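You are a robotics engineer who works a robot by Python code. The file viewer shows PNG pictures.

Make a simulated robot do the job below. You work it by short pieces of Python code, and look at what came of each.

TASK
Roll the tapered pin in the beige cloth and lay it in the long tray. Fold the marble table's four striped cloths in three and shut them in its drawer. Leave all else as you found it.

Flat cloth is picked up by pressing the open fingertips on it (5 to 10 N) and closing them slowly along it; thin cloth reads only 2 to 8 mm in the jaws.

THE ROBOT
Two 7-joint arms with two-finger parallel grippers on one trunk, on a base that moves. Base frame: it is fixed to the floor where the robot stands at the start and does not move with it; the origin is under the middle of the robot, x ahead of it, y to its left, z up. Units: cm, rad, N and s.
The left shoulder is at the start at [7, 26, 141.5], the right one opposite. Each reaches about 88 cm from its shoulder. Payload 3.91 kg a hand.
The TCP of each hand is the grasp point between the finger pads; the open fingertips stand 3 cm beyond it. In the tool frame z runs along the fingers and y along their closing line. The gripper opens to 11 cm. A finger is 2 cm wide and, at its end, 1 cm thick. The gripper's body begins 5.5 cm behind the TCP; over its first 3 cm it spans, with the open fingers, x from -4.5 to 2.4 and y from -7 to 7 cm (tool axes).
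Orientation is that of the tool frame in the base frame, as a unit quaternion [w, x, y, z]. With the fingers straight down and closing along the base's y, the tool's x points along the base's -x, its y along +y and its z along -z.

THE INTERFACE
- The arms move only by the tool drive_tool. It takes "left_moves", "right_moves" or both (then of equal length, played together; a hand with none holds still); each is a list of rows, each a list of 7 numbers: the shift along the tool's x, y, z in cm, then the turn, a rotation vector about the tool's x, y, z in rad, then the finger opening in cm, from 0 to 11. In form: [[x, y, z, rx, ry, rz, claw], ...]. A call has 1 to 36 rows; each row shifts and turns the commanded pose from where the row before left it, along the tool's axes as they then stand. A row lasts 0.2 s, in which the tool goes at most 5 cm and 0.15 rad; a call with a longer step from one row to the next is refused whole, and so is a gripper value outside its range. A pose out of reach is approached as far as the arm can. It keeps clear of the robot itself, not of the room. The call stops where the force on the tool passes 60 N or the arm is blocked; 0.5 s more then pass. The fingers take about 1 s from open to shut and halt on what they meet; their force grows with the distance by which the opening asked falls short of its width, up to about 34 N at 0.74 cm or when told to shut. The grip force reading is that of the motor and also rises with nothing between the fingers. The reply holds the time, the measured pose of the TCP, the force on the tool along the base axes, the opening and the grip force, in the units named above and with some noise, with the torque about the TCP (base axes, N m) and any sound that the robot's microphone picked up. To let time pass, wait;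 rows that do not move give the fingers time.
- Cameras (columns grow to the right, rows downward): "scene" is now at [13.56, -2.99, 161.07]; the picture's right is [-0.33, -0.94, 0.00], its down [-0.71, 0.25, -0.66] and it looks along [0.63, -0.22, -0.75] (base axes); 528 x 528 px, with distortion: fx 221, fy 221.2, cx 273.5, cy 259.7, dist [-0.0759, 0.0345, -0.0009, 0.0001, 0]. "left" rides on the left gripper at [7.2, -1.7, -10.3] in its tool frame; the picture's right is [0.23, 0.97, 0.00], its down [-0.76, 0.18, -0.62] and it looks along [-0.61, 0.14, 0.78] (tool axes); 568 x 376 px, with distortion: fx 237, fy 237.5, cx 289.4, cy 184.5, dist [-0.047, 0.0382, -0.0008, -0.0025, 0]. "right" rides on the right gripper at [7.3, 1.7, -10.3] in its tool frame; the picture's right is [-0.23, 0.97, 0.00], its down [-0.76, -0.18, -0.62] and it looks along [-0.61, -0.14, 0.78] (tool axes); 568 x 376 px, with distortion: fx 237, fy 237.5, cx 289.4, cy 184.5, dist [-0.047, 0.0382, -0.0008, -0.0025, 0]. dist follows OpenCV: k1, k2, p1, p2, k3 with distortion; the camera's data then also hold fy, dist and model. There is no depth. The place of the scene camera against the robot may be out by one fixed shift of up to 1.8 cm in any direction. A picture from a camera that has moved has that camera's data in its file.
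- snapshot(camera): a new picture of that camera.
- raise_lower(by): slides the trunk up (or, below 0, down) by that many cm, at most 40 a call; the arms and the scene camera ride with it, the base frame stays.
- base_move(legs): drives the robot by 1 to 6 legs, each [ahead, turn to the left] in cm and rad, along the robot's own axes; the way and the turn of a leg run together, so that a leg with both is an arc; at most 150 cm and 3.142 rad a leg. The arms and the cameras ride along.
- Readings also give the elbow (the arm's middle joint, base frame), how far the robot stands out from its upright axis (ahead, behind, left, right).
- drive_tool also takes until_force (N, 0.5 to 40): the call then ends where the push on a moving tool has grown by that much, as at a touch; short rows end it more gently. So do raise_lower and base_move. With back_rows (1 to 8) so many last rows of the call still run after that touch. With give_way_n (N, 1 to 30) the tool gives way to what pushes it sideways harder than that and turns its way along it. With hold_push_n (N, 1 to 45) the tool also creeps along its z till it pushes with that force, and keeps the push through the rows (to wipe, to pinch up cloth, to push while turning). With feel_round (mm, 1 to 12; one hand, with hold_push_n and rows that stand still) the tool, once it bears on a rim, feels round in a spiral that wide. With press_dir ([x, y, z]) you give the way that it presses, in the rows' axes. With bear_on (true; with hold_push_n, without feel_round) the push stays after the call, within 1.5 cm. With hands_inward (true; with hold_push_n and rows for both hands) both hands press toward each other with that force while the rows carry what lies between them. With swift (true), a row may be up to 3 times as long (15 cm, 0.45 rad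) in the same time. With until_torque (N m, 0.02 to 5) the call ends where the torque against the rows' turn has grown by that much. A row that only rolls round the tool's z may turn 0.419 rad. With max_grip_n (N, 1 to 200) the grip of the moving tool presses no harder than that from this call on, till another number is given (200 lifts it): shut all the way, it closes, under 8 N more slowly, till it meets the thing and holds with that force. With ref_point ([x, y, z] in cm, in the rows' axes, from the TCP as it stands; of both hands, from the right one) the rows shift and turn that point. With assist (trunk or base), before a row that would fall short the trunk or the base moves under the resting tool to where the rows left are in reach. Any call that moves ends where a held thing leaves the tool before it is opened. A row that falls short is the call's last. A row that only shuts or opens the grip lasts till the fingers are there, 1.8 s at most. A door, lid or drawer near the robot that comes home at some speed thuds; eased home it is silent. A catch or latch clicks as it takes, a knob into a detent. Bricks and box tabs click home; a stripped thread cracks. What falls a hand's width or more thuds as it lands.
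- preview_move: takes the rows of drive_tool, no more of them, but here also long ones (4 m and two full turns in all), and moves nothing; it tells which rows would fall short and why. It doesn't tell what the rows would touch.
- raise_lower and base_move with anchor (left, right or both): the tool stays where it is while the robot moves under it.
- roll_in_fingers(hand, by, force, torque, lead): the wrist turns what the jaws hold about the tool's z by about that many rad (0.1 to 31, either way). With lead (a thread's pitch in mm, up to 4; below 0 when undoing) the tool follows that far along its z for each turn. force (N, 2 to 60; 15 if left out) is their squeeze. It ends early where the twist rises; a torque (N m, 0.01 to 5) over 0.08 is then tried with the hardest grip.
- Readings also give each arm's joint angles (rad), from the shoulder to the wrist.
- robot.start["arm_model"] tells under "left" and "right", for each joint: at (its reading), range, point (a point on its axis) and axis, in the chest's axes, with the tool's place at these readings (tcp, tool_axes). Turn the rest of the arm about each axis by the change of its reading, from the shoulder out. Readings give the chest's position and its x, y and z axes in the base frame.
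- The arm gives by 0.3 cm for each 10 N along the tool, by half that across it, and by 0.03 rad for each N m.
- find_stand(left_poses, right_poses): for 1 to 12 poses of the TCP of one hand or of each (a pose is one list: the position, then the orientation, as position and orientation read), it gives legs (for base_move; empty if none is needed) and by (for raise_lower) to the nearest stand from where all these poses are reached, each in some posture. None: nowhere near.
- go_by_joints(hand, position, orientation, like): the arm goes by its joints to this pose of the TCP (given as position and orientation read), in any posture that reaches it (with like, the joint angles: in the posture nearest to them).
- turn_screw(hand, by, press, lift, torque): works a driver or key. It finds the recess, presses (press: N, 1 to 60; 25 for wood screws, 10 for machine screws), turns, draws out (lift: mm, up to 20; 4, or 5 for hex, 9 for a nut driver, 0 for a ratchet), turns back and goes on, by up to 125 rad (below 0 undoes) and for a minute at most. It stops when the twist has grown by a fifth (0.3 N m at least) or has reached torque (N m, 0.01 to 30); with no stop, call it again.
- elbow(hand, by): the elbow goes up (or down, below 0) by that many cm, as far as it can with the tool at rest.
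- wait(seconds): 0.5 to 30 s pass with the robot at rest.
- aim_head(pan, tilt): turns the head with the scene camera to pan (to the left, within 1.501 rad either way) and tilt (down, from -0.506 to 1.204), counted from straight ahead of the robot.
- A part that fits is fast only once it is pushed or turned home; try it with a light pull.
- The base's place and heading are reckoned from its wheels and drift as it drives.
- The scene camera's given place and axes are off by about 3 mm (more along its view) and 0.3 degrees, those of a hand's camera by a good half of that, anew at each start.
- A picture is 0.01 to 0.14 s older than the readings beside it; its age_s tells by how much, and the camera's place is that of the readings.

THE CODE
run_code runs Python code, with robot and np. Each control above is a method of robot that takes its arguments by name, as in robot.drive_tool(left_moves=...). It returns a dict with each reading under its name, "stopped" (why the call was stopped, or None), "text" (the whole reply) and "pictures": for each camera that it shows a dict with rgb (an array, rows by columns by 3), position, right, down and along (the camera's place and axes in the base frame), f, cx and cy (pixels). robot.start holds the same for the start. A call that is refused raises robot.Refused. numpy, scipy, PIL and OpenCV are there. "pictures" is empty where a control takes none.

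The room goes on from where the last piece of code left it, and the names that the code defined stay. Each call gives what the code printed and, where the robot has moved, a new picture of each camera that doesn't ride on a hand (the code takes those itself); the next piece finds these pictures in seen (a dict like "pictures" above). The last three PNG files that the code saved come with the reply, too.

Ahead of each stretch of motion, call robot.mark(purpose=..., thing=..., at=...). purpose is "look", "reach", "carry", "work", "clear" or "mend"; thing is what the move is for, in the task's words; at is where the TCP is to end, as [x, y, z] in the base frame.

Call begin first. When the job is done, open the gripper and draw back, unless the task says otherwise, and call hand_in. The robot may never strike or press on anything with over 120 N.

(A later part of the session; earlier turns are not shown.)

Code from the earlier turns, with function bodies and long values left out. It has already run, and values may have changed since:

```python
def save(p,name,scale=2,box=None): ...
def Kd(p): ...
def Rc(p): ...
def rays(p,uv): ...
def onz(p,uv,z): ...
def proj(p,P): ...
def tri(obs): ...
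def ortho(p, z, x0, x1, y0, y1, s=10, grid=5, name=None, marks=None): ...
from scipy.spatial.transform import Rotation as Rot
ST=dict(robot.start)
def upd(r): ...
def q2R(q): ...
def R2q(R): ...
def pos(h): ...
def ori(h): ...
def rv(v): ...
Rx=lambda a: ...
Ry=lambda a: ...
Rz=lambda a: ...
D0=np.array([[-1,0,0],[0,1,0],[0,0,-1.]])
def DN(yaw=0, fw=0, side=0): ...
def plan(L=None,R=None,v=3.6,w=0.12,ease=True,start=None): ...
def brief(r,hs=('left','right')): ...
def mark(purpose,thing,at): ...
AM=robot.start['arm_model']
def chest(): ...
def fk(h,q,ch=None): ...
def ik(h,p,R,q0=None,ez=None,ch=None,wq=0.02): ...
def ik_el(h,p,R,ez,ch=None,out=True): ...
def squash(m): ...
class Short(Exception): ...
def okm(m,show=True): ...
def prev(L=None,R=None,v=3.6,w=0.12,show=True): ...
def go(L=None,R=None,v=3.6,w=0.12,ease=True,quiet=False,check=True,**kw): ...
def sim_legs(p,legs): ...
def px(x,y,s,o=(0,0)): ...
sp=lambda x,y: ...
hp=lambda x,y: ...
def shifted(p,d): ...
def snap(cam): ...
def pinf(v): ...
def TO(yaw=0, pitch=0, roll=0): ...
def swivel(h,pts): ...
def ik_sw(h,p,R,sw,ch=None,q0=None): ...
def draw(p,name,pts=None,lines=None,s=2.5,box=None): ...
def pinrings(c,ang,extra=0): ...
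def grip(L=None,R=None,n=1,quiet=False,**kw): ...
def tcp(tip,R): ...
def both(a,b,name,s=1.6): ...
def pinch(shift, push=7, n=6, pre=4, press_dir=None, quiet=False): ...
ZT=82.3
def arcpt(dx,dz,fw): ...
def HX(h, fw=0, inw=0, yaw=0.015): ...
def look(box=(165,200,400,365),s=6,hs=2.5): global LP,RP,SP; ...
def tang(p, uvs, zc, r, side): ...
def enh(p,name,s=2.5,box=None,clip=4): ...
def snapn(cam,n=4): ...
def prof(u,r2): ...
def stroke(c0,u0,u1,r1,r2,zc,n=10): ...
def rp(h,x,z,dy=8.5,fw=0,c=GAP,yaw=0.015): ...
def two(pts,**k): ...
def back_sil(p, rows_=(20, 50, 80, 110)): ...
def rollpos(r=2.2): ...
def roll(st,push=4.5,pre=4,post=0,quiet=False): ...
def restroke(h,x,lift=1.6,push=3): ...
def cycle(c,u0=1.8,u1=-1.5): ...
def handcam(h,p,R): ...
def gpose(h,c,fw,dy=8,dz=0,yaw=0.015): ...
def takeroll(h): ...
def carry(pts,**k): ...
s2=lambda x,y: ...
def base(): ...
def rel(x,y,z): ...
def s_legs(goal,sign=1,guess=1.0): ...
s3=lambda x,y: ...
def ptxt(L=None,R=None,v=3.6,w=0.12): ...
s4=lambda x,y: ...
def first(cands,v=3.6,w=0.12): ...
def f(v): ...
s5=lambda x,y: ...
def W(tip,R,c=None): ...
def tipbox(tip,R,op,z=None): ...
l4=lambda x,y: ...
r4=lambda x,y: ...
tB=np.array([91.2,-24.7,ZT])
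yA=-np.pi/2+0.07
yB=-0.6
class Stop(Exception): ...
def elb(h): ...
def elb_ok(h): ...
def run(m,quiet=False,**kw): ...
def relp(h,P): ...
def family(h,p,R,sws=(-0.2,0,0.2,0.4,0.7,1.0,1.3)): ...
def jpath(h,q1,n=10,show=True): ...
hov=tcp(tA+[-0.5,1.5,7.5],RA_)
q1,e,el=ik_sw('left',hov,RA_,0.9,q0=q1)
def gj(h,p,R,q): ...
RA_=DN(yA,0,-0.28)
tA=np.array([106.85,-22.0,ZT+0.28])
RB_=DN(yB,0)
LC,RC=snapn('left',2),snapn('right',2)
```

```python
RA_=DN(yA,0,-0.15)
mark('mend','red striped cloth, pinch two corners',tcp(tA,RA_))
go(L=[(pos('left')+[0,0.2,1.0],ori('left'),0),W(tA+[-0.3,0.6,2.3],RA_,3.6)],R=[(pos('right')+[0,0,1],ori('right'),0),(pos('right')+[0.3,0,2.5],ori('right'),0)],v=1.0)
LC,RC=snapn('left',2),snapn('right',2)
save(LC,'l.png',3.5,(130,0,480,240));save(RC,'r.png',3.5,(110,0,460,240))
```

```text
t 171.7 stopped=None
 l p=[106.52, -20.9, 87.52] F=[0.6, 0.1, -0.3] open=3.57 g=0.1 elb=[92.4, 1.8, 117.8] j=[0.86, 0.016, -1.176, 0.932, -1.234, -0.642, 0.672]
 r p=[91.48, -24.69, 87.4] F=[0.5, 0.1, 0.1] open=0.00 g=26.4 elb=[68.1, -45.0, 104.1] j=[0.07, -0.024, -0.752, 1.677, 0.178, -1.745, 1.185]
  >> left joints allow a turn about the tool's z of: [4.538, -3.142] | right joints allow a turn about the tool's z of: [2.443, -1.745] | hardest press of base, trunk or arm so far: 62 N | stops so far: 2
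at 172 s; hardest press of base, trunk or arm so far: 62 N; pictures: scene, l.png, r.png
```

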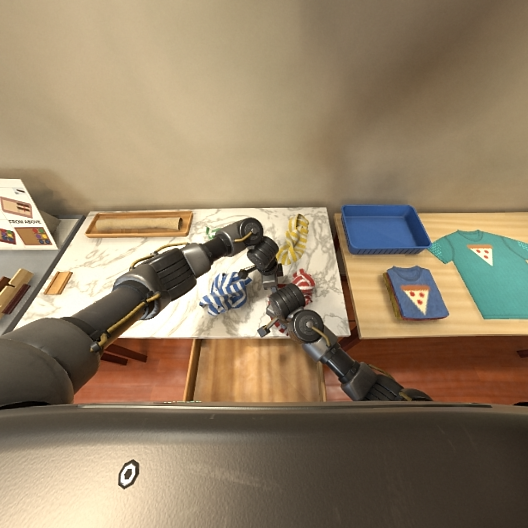

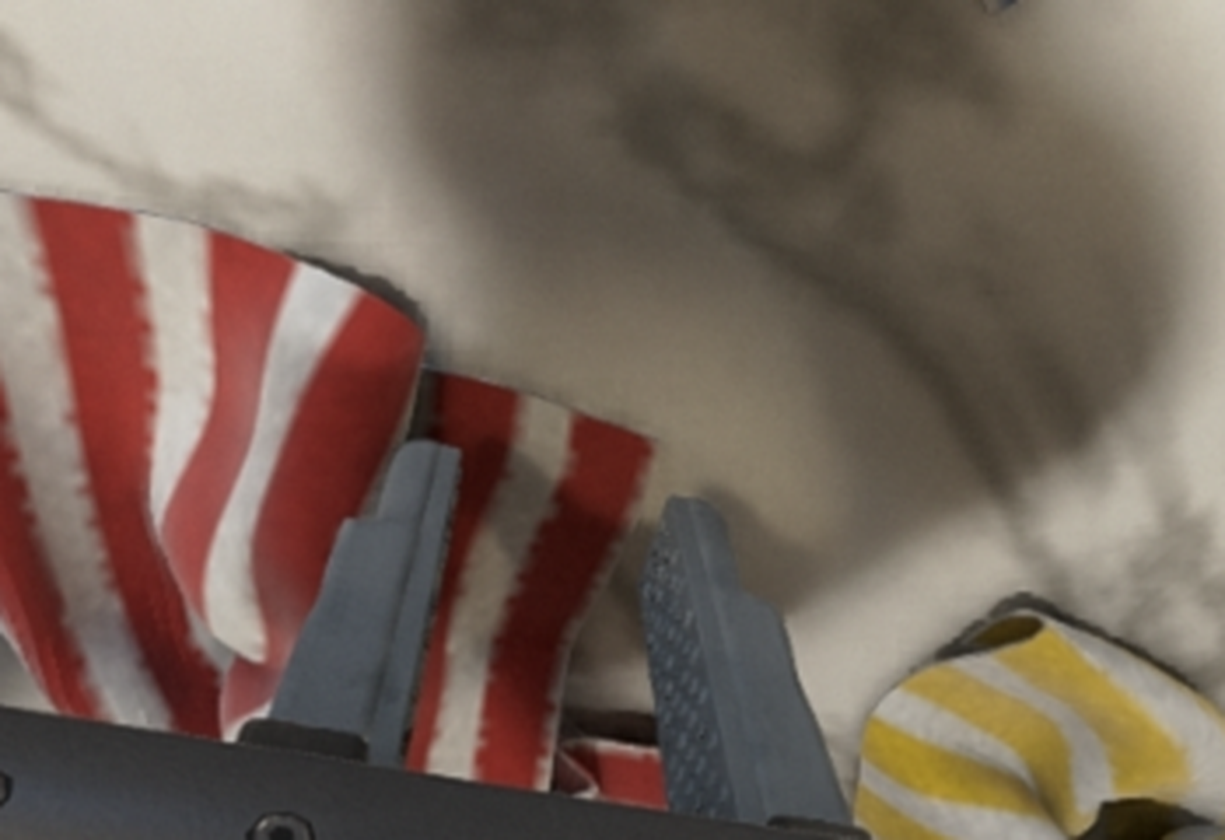

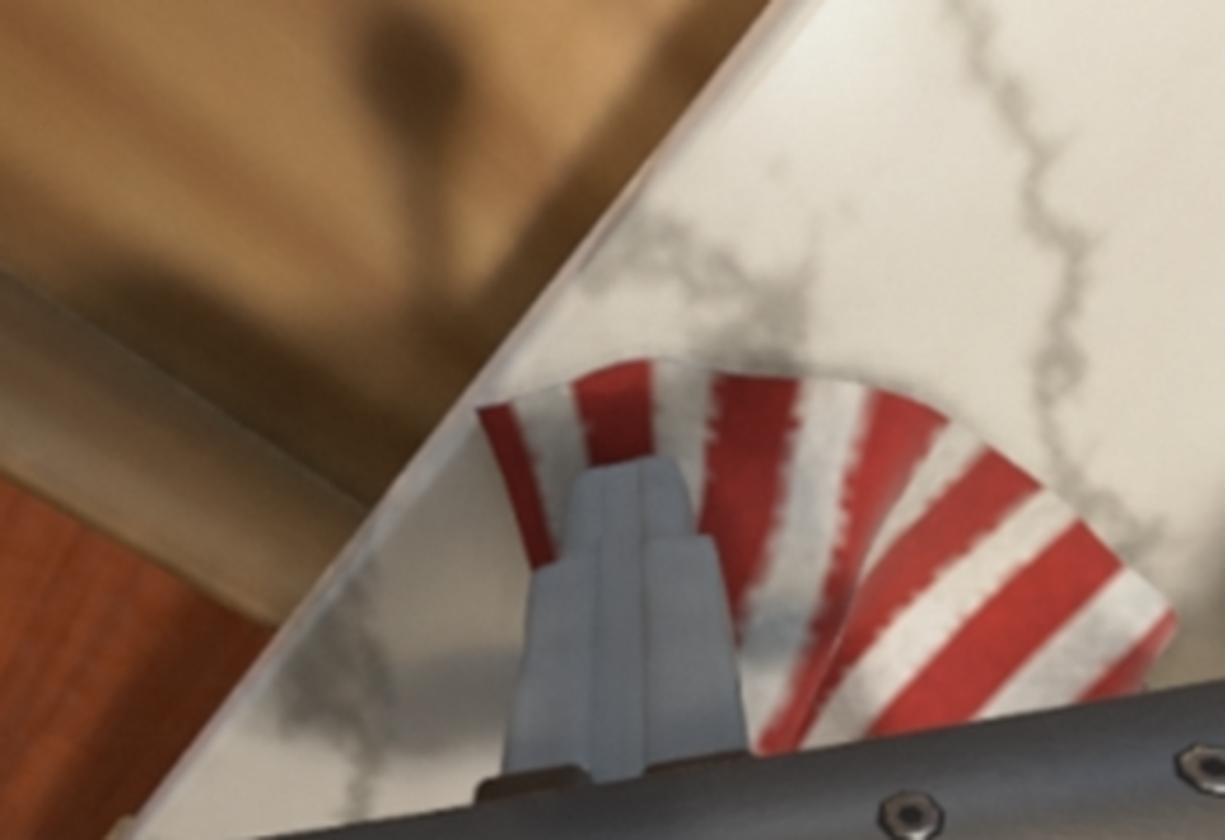

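```python
r35=lambda x,y:px(x,y,3.5,(110,0))
print(onz(RC,[r35(476,410),r35(575,382),r35(650,360),r35(715,374),r35(800,380),r35(870,388),r35(533,565)],82.6)[:,:2].T)
tB=np.array([92.0,-24.35,ZT]);yB=-0.6
draw(RC,'r.png',lines=tipbox(tB,DN(yB),4.2,82.5),s=3.5,box=(110,0,460,240))
```

```text
[[ 88.62  89.66  90.41  91.48  92.73  93.83  91.6 ]
 [-25.7  -24.01 -22.77 -22.14 -21.13 -20.33 -27.72]]
at 172 s; hardest press of base, trunk or arm so far: 62 N; pictures: r.png
```

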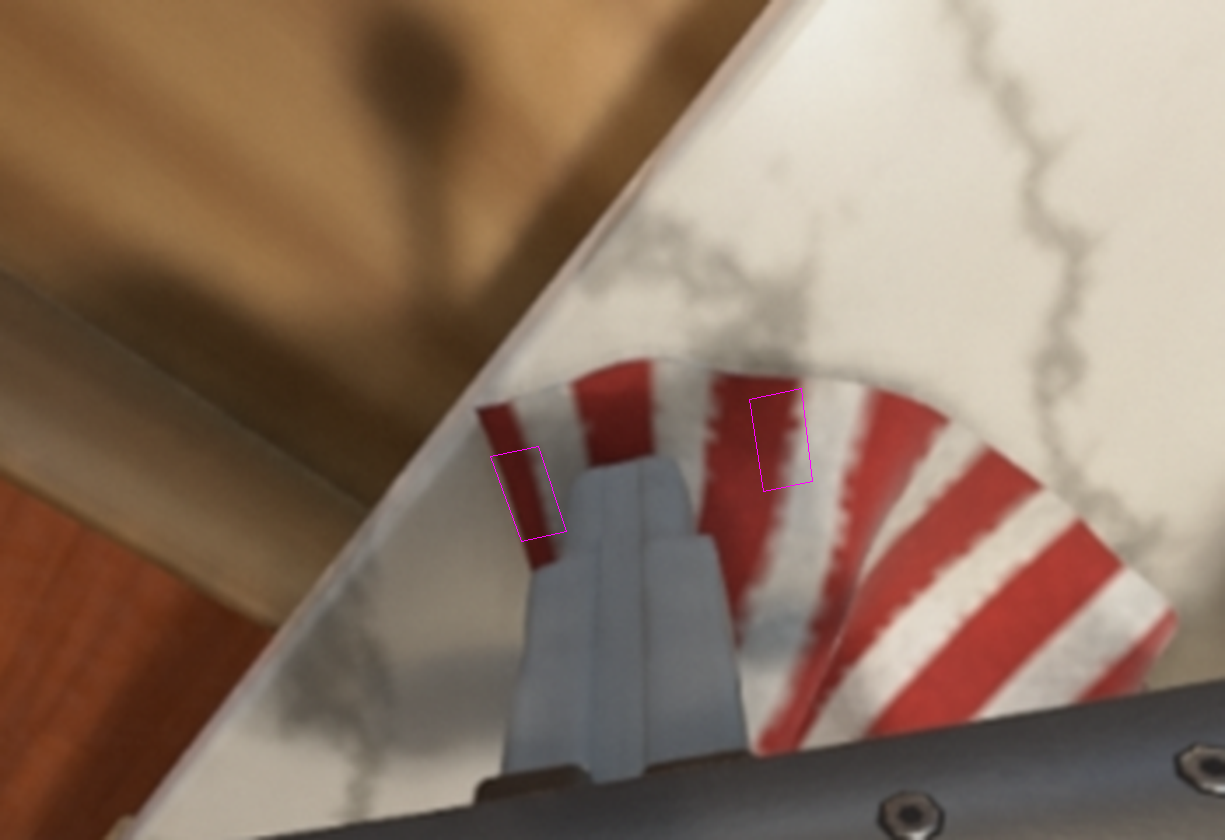

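```python
tB=np.array([91.8,-24.15,ZT]);yB=-0.68;RB_=DN(yB,0)
mark('mend','red striped cloth, pinch corner',tcp(tB,RB_))
go(R=[W(tB+[0,0,2.2],DN(yB,0.03),4.2),W(tB+[0,0,0.25],RB_,4.2)],v=1.0,quiet=True)
print(elb('right'))
pinch({'right':[0,0,0]},n=7,pre=3)
RC=snapn('right',2);save(RC,'r.png',3.5,(110,0,460,240))
```

```text
[ 12.13  22.59 104.2 ]
t 177.2 stopped=None
 r p=[91.82, -24.1, 85.15] F=[0.1, -1.2, 6.6] open=0.26 g=33.8 elb=[68.5, -44.3, 104.2] j=[0.08, -0.045, -0.759, 1.58, 0.209, -1.677, 1.237]
  >> right joints allow a turn about the tool's z of: [2.618, -2.793] | hardest press of base, trunk or arm so far: 62 N | stops so far: 2
at 177 s; hardest press of base, trunk or arm so far: 62 N; pictures: scene, r.png
```

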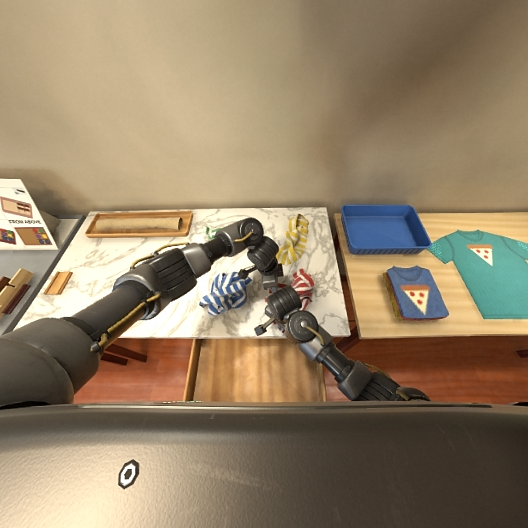

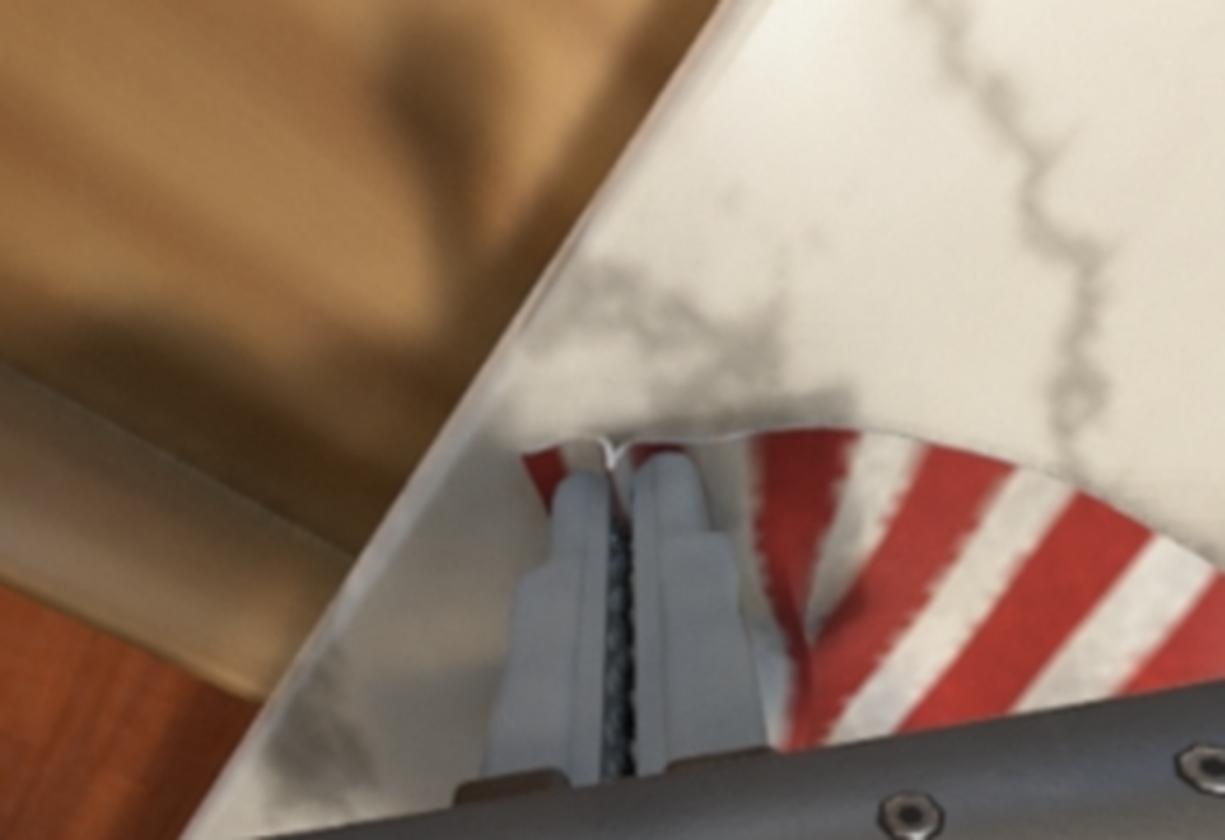

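```python
mark('work','red striped cloth, draw the edge straight',pos('right')+[-4.5,-0.5,2])
go(R=[(pos('right')+[-0.5,0,1.2],ori('right'),0),(pos('right')+[-4.5,-0.8,2],DN(-0.8,0.1),0)],v=1.2)
LC,RC=snapn('left',2),snapn('right',2)
save(LC,'l.png',3.5,(130,0,480,240));save(RC,'r.png',3.5,(110,0,460,240))
```

```text
t 179.1 stopped=None
 r p=[87.32, -24.95, 86.89] F=[0.9, 0.0, 0.0] open=0.26 g=34.0 elb=[67.4, -50.0, 103.9] j=[0.065, 0.119, -1.009, 1.791, 0.3, -1.674, 1.517]
  >> right joints allow a turn about the tool's z of: [2.094, -4.189] | hardest press of base, trunk or arm so far: 62 N | stops so far: 2
at 179 s; hardest press of base, trunk or arm so far: 62 N; pictures: scene, l.png, r.png
```

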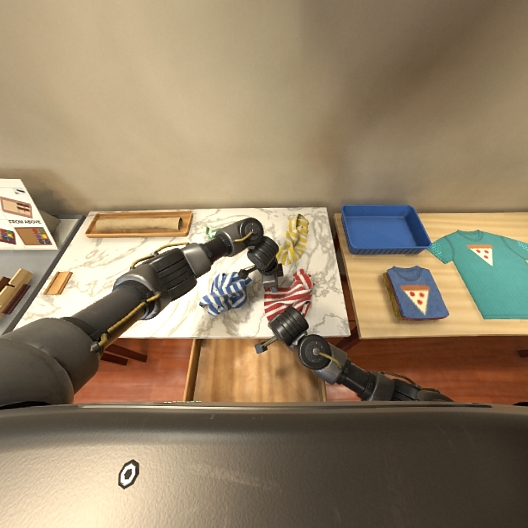

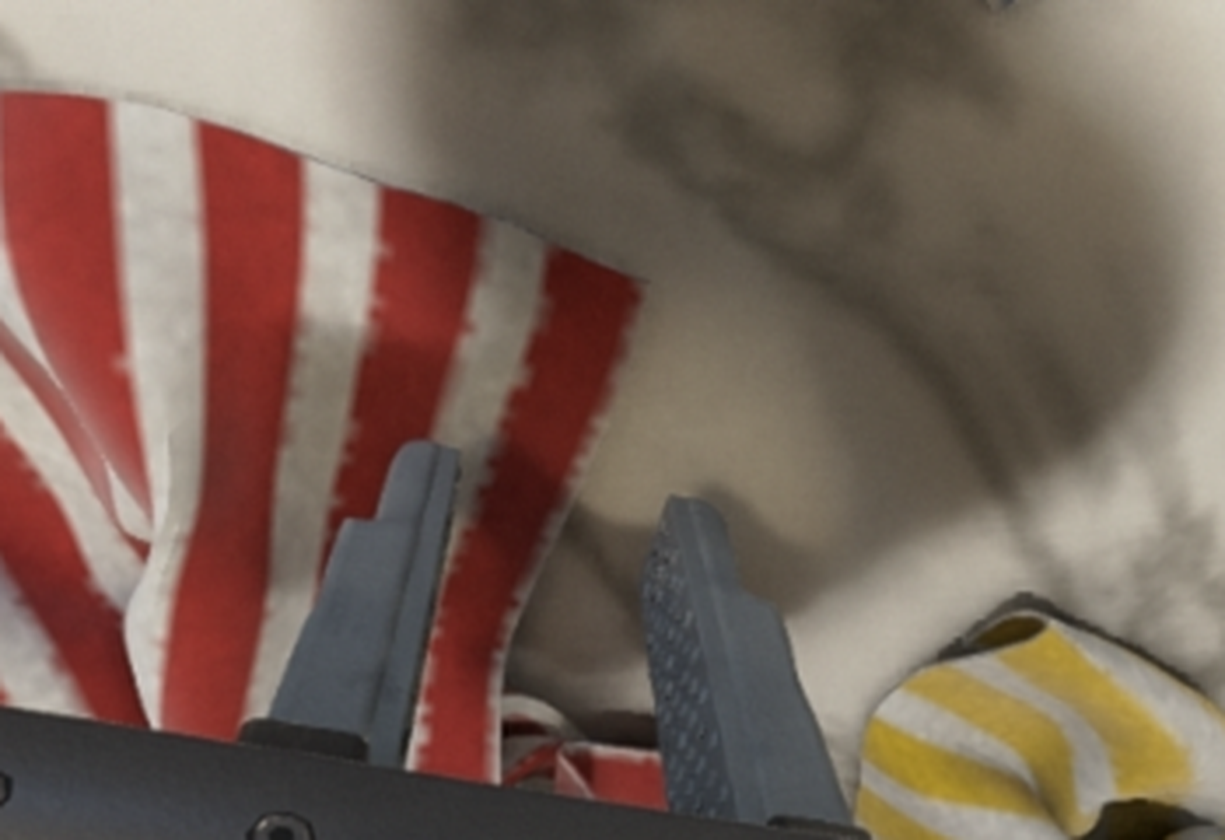

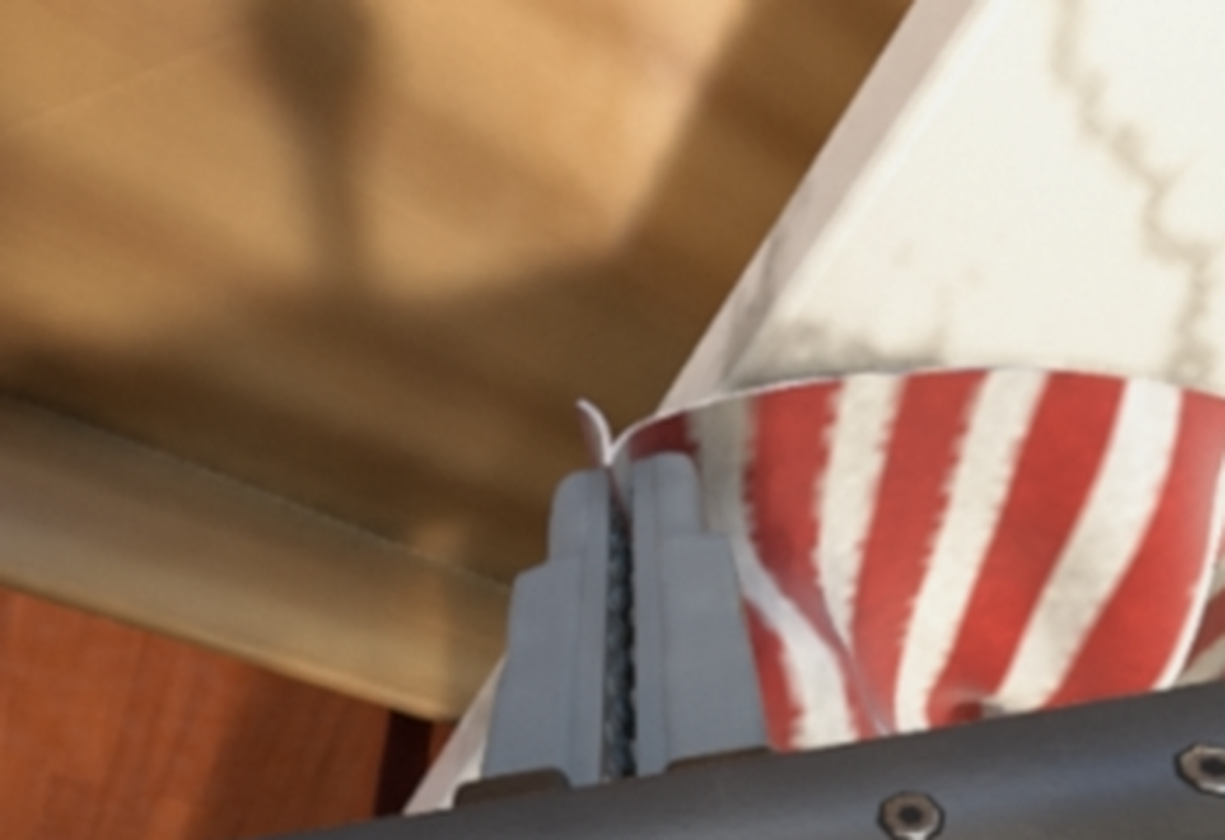

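```python
l35=lambda x,y:px(x,y,3.5,(130,0))
P=onz(LC,[l35(648,283),l35(484,215),l35(302,157),l35(110,100),l35(605,430)],82.45);print(P[:,:2].T)
def cornerpinch(C,e,n,op=4.2,m=0.25,d=1.3):
    # corner C, unit e along the held edge, unit n into the cloth
    return np.array([*(np.array(C[:2])+np.array(e)*(m+1+op/2)+np.array(n)*d),ZT])
e=(P[2]-P[0])[:2];e/=np.linalg.norm(e);n=np.array([-e[1],e[0]]);print(e,n)
tA=cornerpinch(P[0],e,n,m=0.4);yA=np.arctan2(n[1],n[0]);print(tA,yA)
draw(LC,'l.png',lines=tipbox(tA,DN(yA),4.2,82.45),s=3.5,box=(130,0,480,240))
RA_=TO(yA,0.08)
print(ik('left',tcp(tA,RA_),RA_,wq=0.3),relp('left',ik('left',tcp(tA,RA_),RA_,wq=0.3)[2]))
```

```text
[[107.04 104.1  101.16  98.29 107.29]
 [-17.86 -17.66 -17.7  -17.81 -20.82]]
[-1.    0.03] [-0.03 -1.  ]
[103.51 -19.06  82.3 ] -1.5985587560184948
(array([ 0.81,  0.06, -1.24,  1.03, -1.25, -0.7 ,  0.65]), np.float64(0.0010262013060267417), array([ 91.18,   3.33, 116.23])) [ 35.29  24.96 116.23]
at 179 s; hardest press of base, trunk or arm so far: 62 N; pictures: l.png
```

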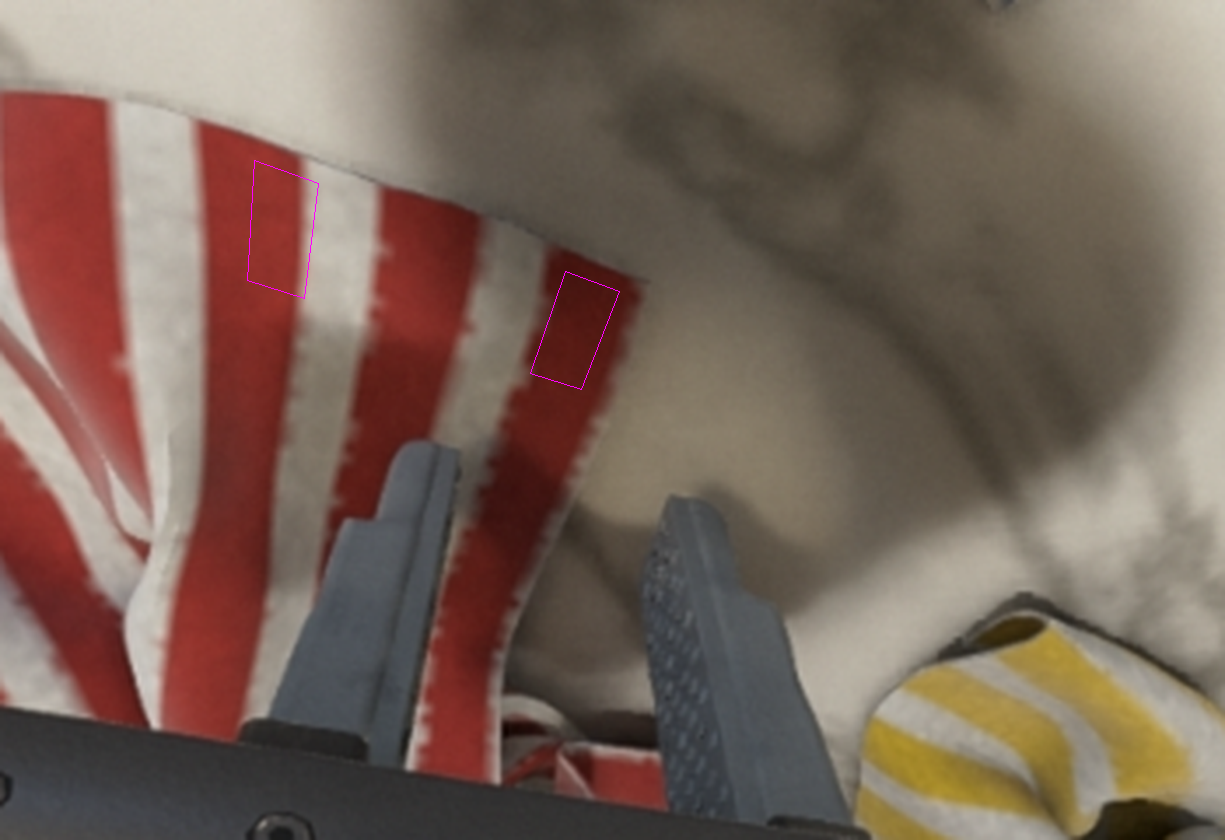

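```python
RA_=TO(yA,0.03)
mark('mend','red striped cloth, pinch corner',tcp(tA,RA_))
go(L=[W(tA+[0.3,-0.2,1.8],RA_,4.2),W(tA+[0,0,0.25],RA_,4.2)],v=1.2,quiet=True)
print(elb('left'))
pinch({'left':[-1.3,0,0]},n=7,pre=3)
LC=snapn('left',2);save(LC,'l.png',3.5,(130,0,480,240))
```

```text
[ 35.6   23.73 116.7 ]
t 183.6 stopped=None
 l p=[102.27, -19.04, 85.15] F=[1.5, 0.7, 9.2] open=0.26 g=34.0 elb=[90.9, 2.6, 115.9] j=[0.801, 0.04, -1.253, 1.047, -1.286, -0.757, 0.717]
  >> left joints allow a turn about the tool's z of: [4.538, -3.491] | hardest press of base, trunk or arm so far: 62 N | stops so far: 2
at 184 s; hardest press of base, trunk or arm so far: 62 N; pictures: scene, l.png
```

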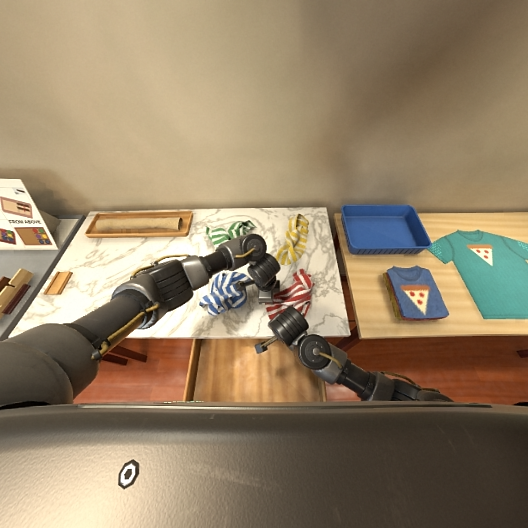

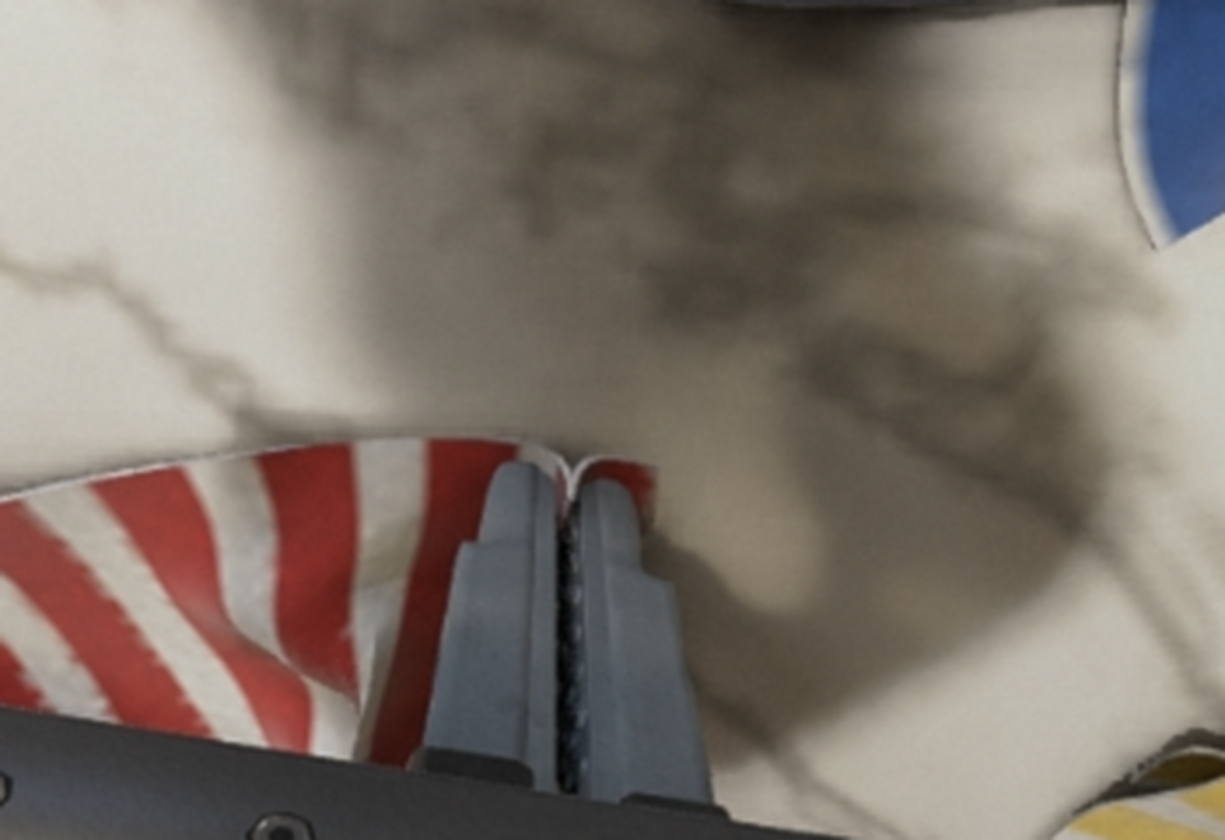

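```python
def jac(h,q):
    m=AM[h];R=np.eye(3);t=np.zeros(3);ps=[];ax=[]
    for i in range(7):
        a=np.array(m['axis'][i]);a=a/np.linalg.norm(a);p=np.array(m['point'][i]);ps.append(R@p+t);ax.append(R@a)
        Ri=rv(a*(q[i]-m['at'][i])); t=t+R@(p-Ri@p);R=R@Ri
    c,A=chest();P=R@np.array(m['tcp'])+t
    J=np.array([np.r_[A@np.cross(a,P-p),30*(A@a)] for a,p in zip(ax,ps)]).T
    return c+A@P,A@R@np.array(m['tool_axes']).T,J,[c+A@x for x in ps]
def forecast(m,q0=None,show=True):
    res={}
    for a,rows in m.items():
        h=a[:-6];q=np.array(ST[h+'_joint angles'] if not q0 or h not in q0 else q0[h],float);rg=np.array(AM[h]['range'])
        P,O,_,_=jac(h,q);E=[];worst=0;Q=[];Wr=[]
        for x in rows:
            for k in (0,1):
                Pt=P+O@np.array(x[:3])*(k+1)/2;Ot=O@rv(np.array(x[3:6])*(k+1)/2)
                for it in range(8):
                    p,o,J,ps=jac(h,q);e=np.r_[Pt-p,30*Rot.from_matrix(Ot@o.T).as_rotvec()]
                    if np.linalg.norm(e)<0.01: break
                    free=np.ones(7)
                    for _ in range(2):
                        Jf=J*free;dq=Jf.T@np.linalg.solve(Jf@Jf.T+0.3*np.eye(6),e)
                        hit=((q+dq<rg[:,0]+.02)&(dq<0))|((q+dq>rg[:,1]-.02)&(dq>0))
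                        if not hit.any(): break
                        free[hit]=0
                    q=np.clip(q+np.clip(dq,-.3,.3),rg[:,0]+.01,rg[:,1]-.01)
            P,O=Pt,Ot;worst=max(worst,np.linalg.norm(e));E.append(relp(h,ps[3]));Q.append(q.copy());Wr.append(ps[5])
        E=np.array(E);marg=np.where(E[:,0]>=30,E[:,1]-17,np.where(E[:,0]>26,E[:,1]-21+(E[:,0]-26),E[:,1]-21))
        res[h]=dict(E=E,Q=np.array(Q),marg=marg.min(),err=worst,W=np.array(Wr))
        if show: print('  fc',h,'margin %.1f'%marg.min(),'at',E[marg.argmin()],'end',E[-1],'q',q,'err %.2f'%worst)
    return res
def go(L=None,R=None,v=3.6,w=0.12,ease=True,quiet=False,check=True,mm=-0.5,**kw):
    m=plan(L,R,v,w,ease)
    if check:
        if not okm(m): raise Short()
        fc=forecast(m,show=False)
        for h in fc:
            if fc[h]['marg']<mm: forecast(m);raise Short('elbow forecast')
    return run(m,quiet=quiet,**kw)
def tryp(L=None,R=None,v=3.6,w=0.12):
    print(ptxt(L,R,v,w));return forecast(plan(L,R,v,w))
def tip(h): return pos(h)+ori(h)[:,2]*3
def pair(c,span,yaw=0,fw=0.,inw=0.,cl=0,fwR=None):
    # both hands in the default turn, tips span apart across the middle c
    out=[]
    for sg in (1,-1):
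        R=Rz(yaw)@Ry(-fw)@Rx(-sg*inw)@D0
        out.append(W(np.array(c,float)+Rz(yaw)@[0,sg*span/2,0],R,cl))
    return out
def LR(ps): return dict(L=[p[0] for p in ps],R=[p[1] for p in ps])
for fw in (0.6,0.8,1.0):
    ps=[pair([97,-23,89],15.5,-1.0,0.25,0.12),pair([105,-26,100],15.5,-0.45,fw*0.8,0.2),pair([111,-28,113],15.6,0,fw,0.22)]
    print(fw);tryp(**LR(ps))
```

```text
0.6
17 left hand would fall short: row 17 (row 17: joint 5, 7 at its end (1 is at the shoulder); short by 1.4 cm and 0.052 rad; another posture of the arm reaches the last pose; / right hand would fall short: row 16, 17 (row 16: the arm would meet the robot's body; short by 1.3 cm and 0.035 rad; another posture of the arm reaches the last pose; wit
  fc left margin 7.9 at [ 34.82  24.87 115.76] end [ 43.29  32.69 132.75] q [ 1.31  0.27 -1.36  1.89 -1.45 -0.76  2.92] err 2.33
  fc right margin 6.6 at [ 24.59  27.6  108.04] end [ 24.59  27.6  108.04] q [ 0.41  0.07 -0.44  2.17  0.54 -1.92 -0.05] err 0.01
0.8
18 left hand would fall short: row 17, 18 (row 17: joint 5, 7 at its end (1 is at the shoulder); short by 0.5 cm and 0.017 rad; another posture of the arm reaches the last p
  fc left margin 7.9 at [ 34.84  24.85 115.78] end [ 42.63  32.9  130.54] q [ 1.26  0.27 -1.42  1.99 -1.42 -1.05  2.93] err 2.29
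  fc right margin 7.6 at [ 11.66  28.59 104.01] end [ 21.76  30.75 106.95] q [ 0.34  0.16 -0.57  2.24  0.66 -1.67 -0.08] err 0.01
1.0
18 every row is in reach
  fc left margin 7.9 at [ 34.86  24.88 115.8 ] end [ 36.69  36.97 120.74] q [ 0.95  0.38 -1.52  2.12  0.24 -1.51  1.28] err 0.01
  fc right margin -0.5 at [ 12.98  20.55 104.57] end [ 12.98  20.55 104.57] q [ 0.08 -0.14 -0.17  2.28  0.   -1.37 -0.01] err 0.01
at 184 s; hardest press of base, trunk or arm so far: 62 N; pictures: scene
```

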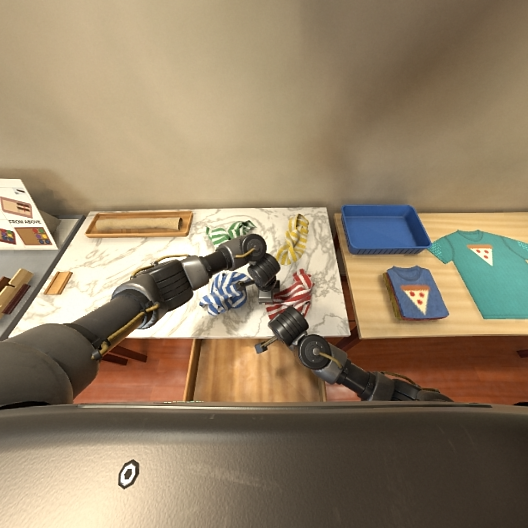

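```python
import inspect
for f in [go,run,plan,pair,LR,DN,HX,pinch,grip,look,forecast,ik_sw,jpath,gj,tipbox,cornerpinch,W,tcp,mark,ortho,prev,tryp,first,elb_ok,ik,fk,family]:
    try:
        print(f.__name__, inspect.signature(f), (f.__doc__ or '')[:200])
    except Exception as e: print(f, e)
look()
print(pos('left'),pos('right'),base())
```

```text
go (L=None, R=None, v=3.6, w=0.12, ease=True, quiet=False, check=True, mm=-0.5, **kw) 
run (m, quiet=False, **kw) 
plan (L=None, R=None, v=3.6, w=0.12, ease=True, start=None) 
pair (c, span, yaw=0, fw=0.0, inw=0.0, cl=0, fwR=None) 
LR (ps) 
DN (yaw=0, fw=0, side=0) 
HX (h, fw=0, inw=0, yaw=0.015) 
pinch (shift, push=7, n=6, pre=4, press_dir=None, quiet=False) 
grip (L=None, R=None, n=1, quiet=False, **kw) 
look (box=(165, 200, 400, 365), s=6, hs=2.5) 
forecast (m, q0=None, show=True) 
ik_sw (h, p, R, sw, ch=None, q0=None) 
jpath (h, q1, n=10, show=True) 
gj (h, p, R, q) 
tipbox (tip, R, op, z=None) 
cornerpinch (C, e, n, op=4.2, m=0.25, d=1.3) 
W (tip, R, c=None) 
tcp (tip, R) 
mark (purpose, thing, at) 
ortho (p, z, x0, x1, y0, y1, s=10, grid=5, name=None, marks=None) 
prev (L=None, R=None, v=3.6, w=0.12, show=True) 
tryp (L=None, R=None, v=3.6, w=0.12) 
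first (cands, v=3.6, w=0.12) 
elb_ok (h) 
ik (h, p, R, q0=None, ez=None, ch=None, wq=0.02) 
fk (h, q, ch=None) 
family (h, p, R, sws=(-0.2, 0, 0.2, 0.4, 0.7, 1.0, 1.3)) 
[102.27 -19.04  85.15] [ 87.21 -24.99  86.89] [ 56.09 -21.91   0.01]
at 184 s; hardest press of base, trunk or arm so far: 62 N; pictures: l.png, r.png, s.png
```

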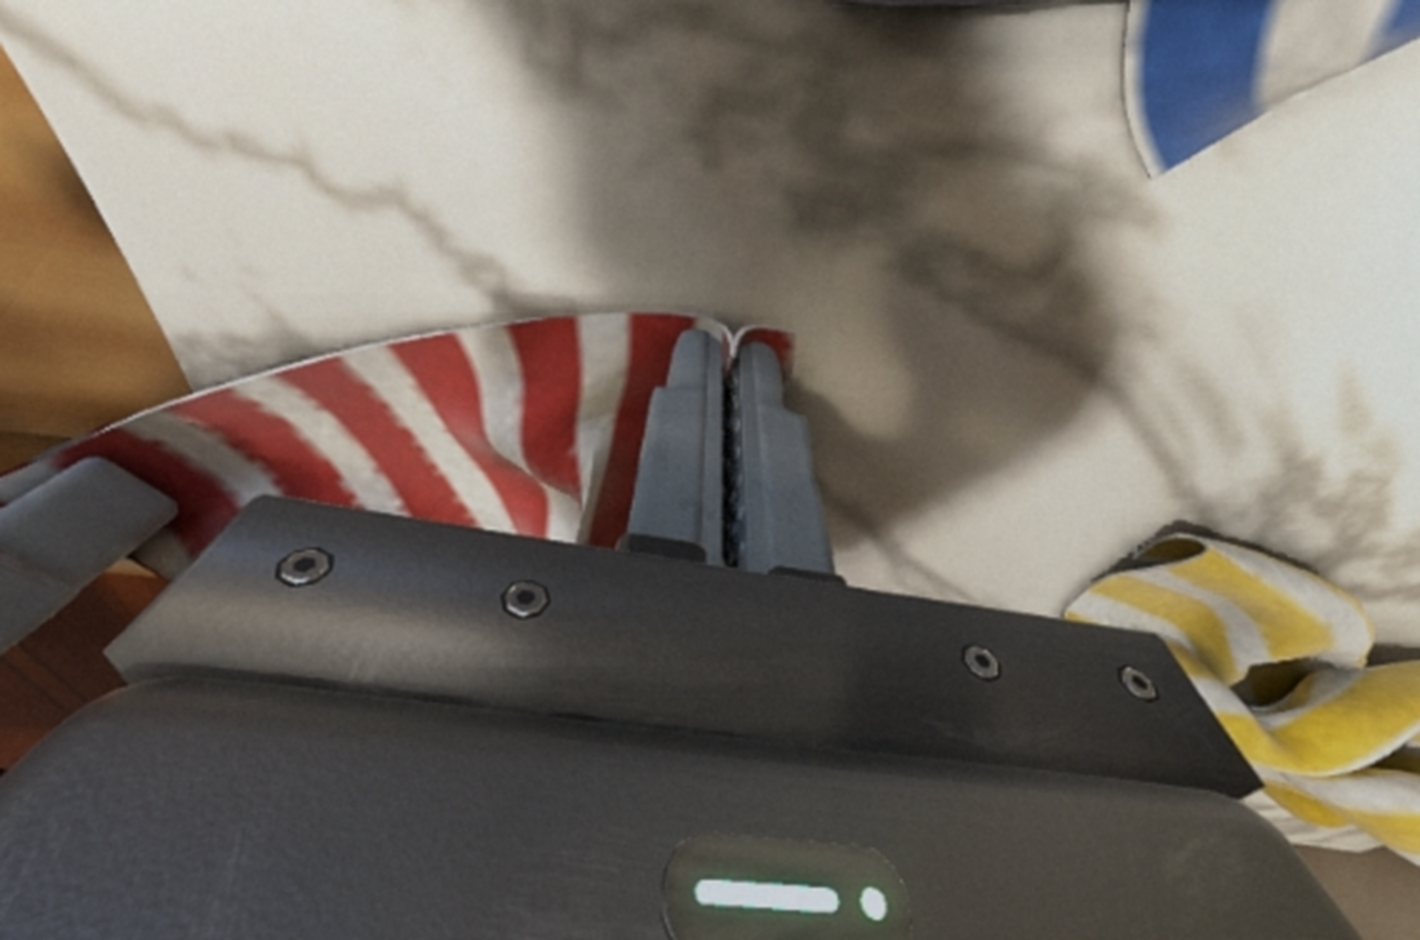

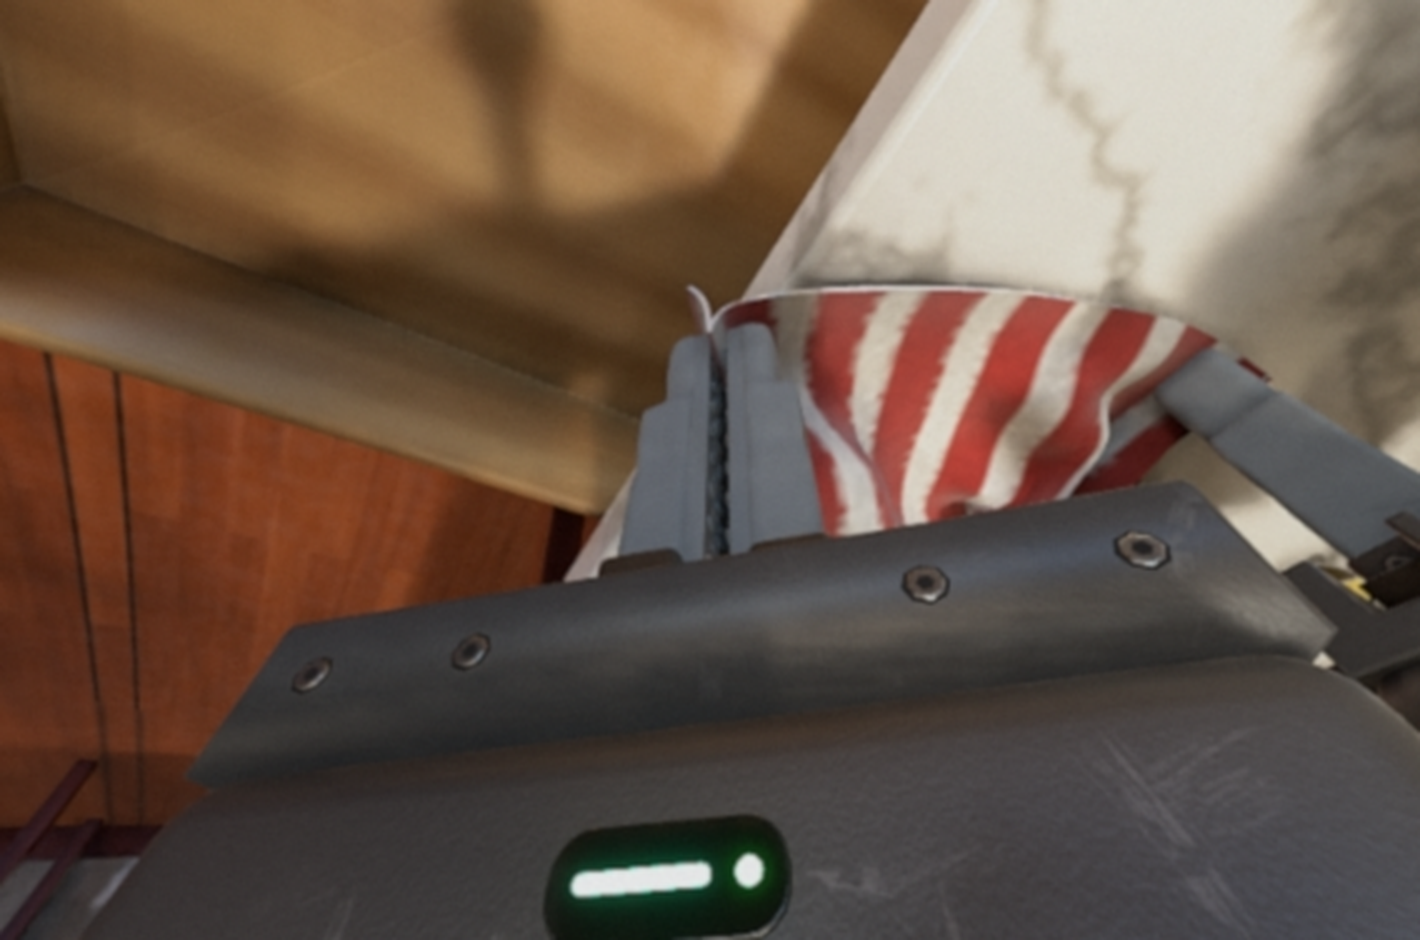

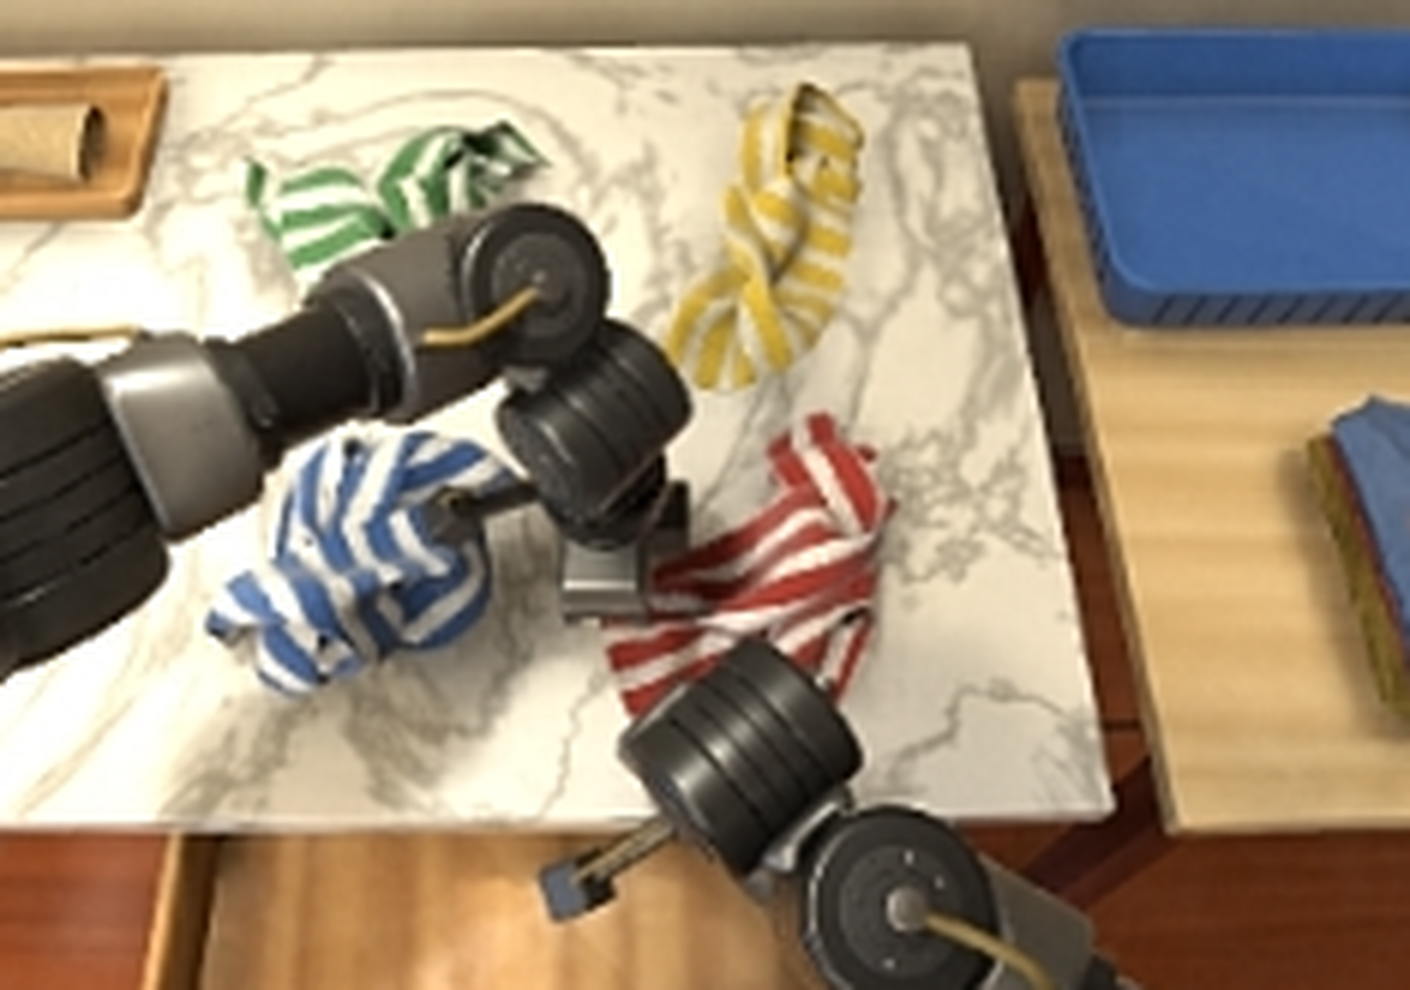

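```python
for fw,inw,x in [(0.9,0.22,111),(0.9,0.3,111),(1.0,0.3,111),(0.95,0.35,112),(1.0,0.22,113)]:
    ps=[pair([97,-23,89],15.5,-1.0,0.25,0.12),pair([105,-26,100],15.5,-0.45,0.8,inw*0.9),pair([x,-28,113],15.6,0,fw,inw)]
    m=plan(**LR(ps))
    print(fw,inw,x,ptxt(m) if 'ptxt' in globals() else '')
    forecast(m)
```

```text
Traceback (most recent call last):
  File "code78", line 4, in <module>
    print(fw,inw,x,ptxt(m) if 'ptxt' in globals() else '')
                   ~~~~^^^
  File "code50", line 3, in ptxt
    m=plan(L,R,v,w);t=robot.preview_move(**squash(m))['text']
  File "code5", line 30, in plan
    for (p,o,c) in x:
        ^^^^^^^
ValueError: too many values to unpack (expected 3)
at 184 s; hardest press of base, trunk or arm so far: 62 N; pictures: none, as the robot has not moved
```

```python
for fw,inw,x in [(0.9,0.22,111),(0.9,0.3,111),(1.0,0.3,111),(0.95,0.35,112),(1.0,0.22,113)]:
    ps=[pair([97,-23,89],15.5,-1.0,0.25,0.12),pair([105,-26,100],15.5,-0.45,0.8,inw*0.9),pair([x,-28,113],15.6,0,fw,inw)]
    m=plan(**LR(ps))
    print(fw,inw,x,ptxt(**LR(ps)))
    forecast(m)
```

```text
0.9 0.22 111 18 every row is in reach
  fc left margin 3.7 at [ 25.67  24.68 108.54] end [ 25.67  24.68 108.54] q [ 0.44  0.01 -0.52  2.09 -0.97 -1.58  1.44] err 0.01
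  fc right margin 7.6 at [ 11.71  28.63 104.02] end [ 20.47  32.12 106.63] q [ 0.3   0.2  -0.64  2.26  0.75 -1.53 -0.13] err 0.01
0.9 0.3 111 19 every row is in reach
  fc left margin -1.8 at [ 23.83  19.23 108.19] end [ 23.83  19.23 108.19] q [ 0.39 -0.15 -0.24  2.08 -1.42 -1.51  1.55] err 0.01
  fc right margin -3.9 at [ 16.46  17.1  106.02] end [ 16.46  17.1  106.02] q [ 0.18 -0.23 -0.2   2.26  0.66 -1.56 -0.66] err 0.01
1.0 0.3 111 19 every row is in reach
  fc left margin 7.8 at [ 34.87  24.85 115.81] end [ 33.08  37.7  116.7 ] q [ 0.79  0.4  -1.32  2.13  0.21 -1.39  1.11] err 0.01
  fc right margin 7.6 at [ 11.69  28.61 104.01] end [ 40.07  44.64 143.47] q [ 1.7   0.55 -2.48  2.27  0.31 -1.18  2.01] err 0.01
0.95 0.35 112 19 every row is in reach
  fc left margin 7.9 at [ 34.87  24.86 115.81] end [ 27.42  31.62 110.12] q [ 0.51  0.21 -0.67  2.09 -0.75 -1.34  1.43] err 0.01
  fc right margin 7.6 at [ 11.71  28.62 104.02] end [ 35.79  50.32 136.3 ] q [ 1.43  0.76 -1.92  2.23 -0.24 -1.03  2.1 ] err 0.01
1.0 0.22 113 19 every row is in reach
  fc left margin 7.9 at [ 34.86  24.85 115.8 ] end [ 34.84  36.35 118.03] q [ 0.85  0.36 -1.34  2.06  0.13 -1.46  1.21] err 0.01
  fc right margin 3.5 at [ 17.59  24.49 105.22] end [ 17.59  24.49 105.22] q [ 0.2  -0.05 -0.03  2.21 -0.82 -1.34  0.79] err 0.01
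at 184 s; hardest press of base, trunk or arm so far: 62 N; pictures: scene
```

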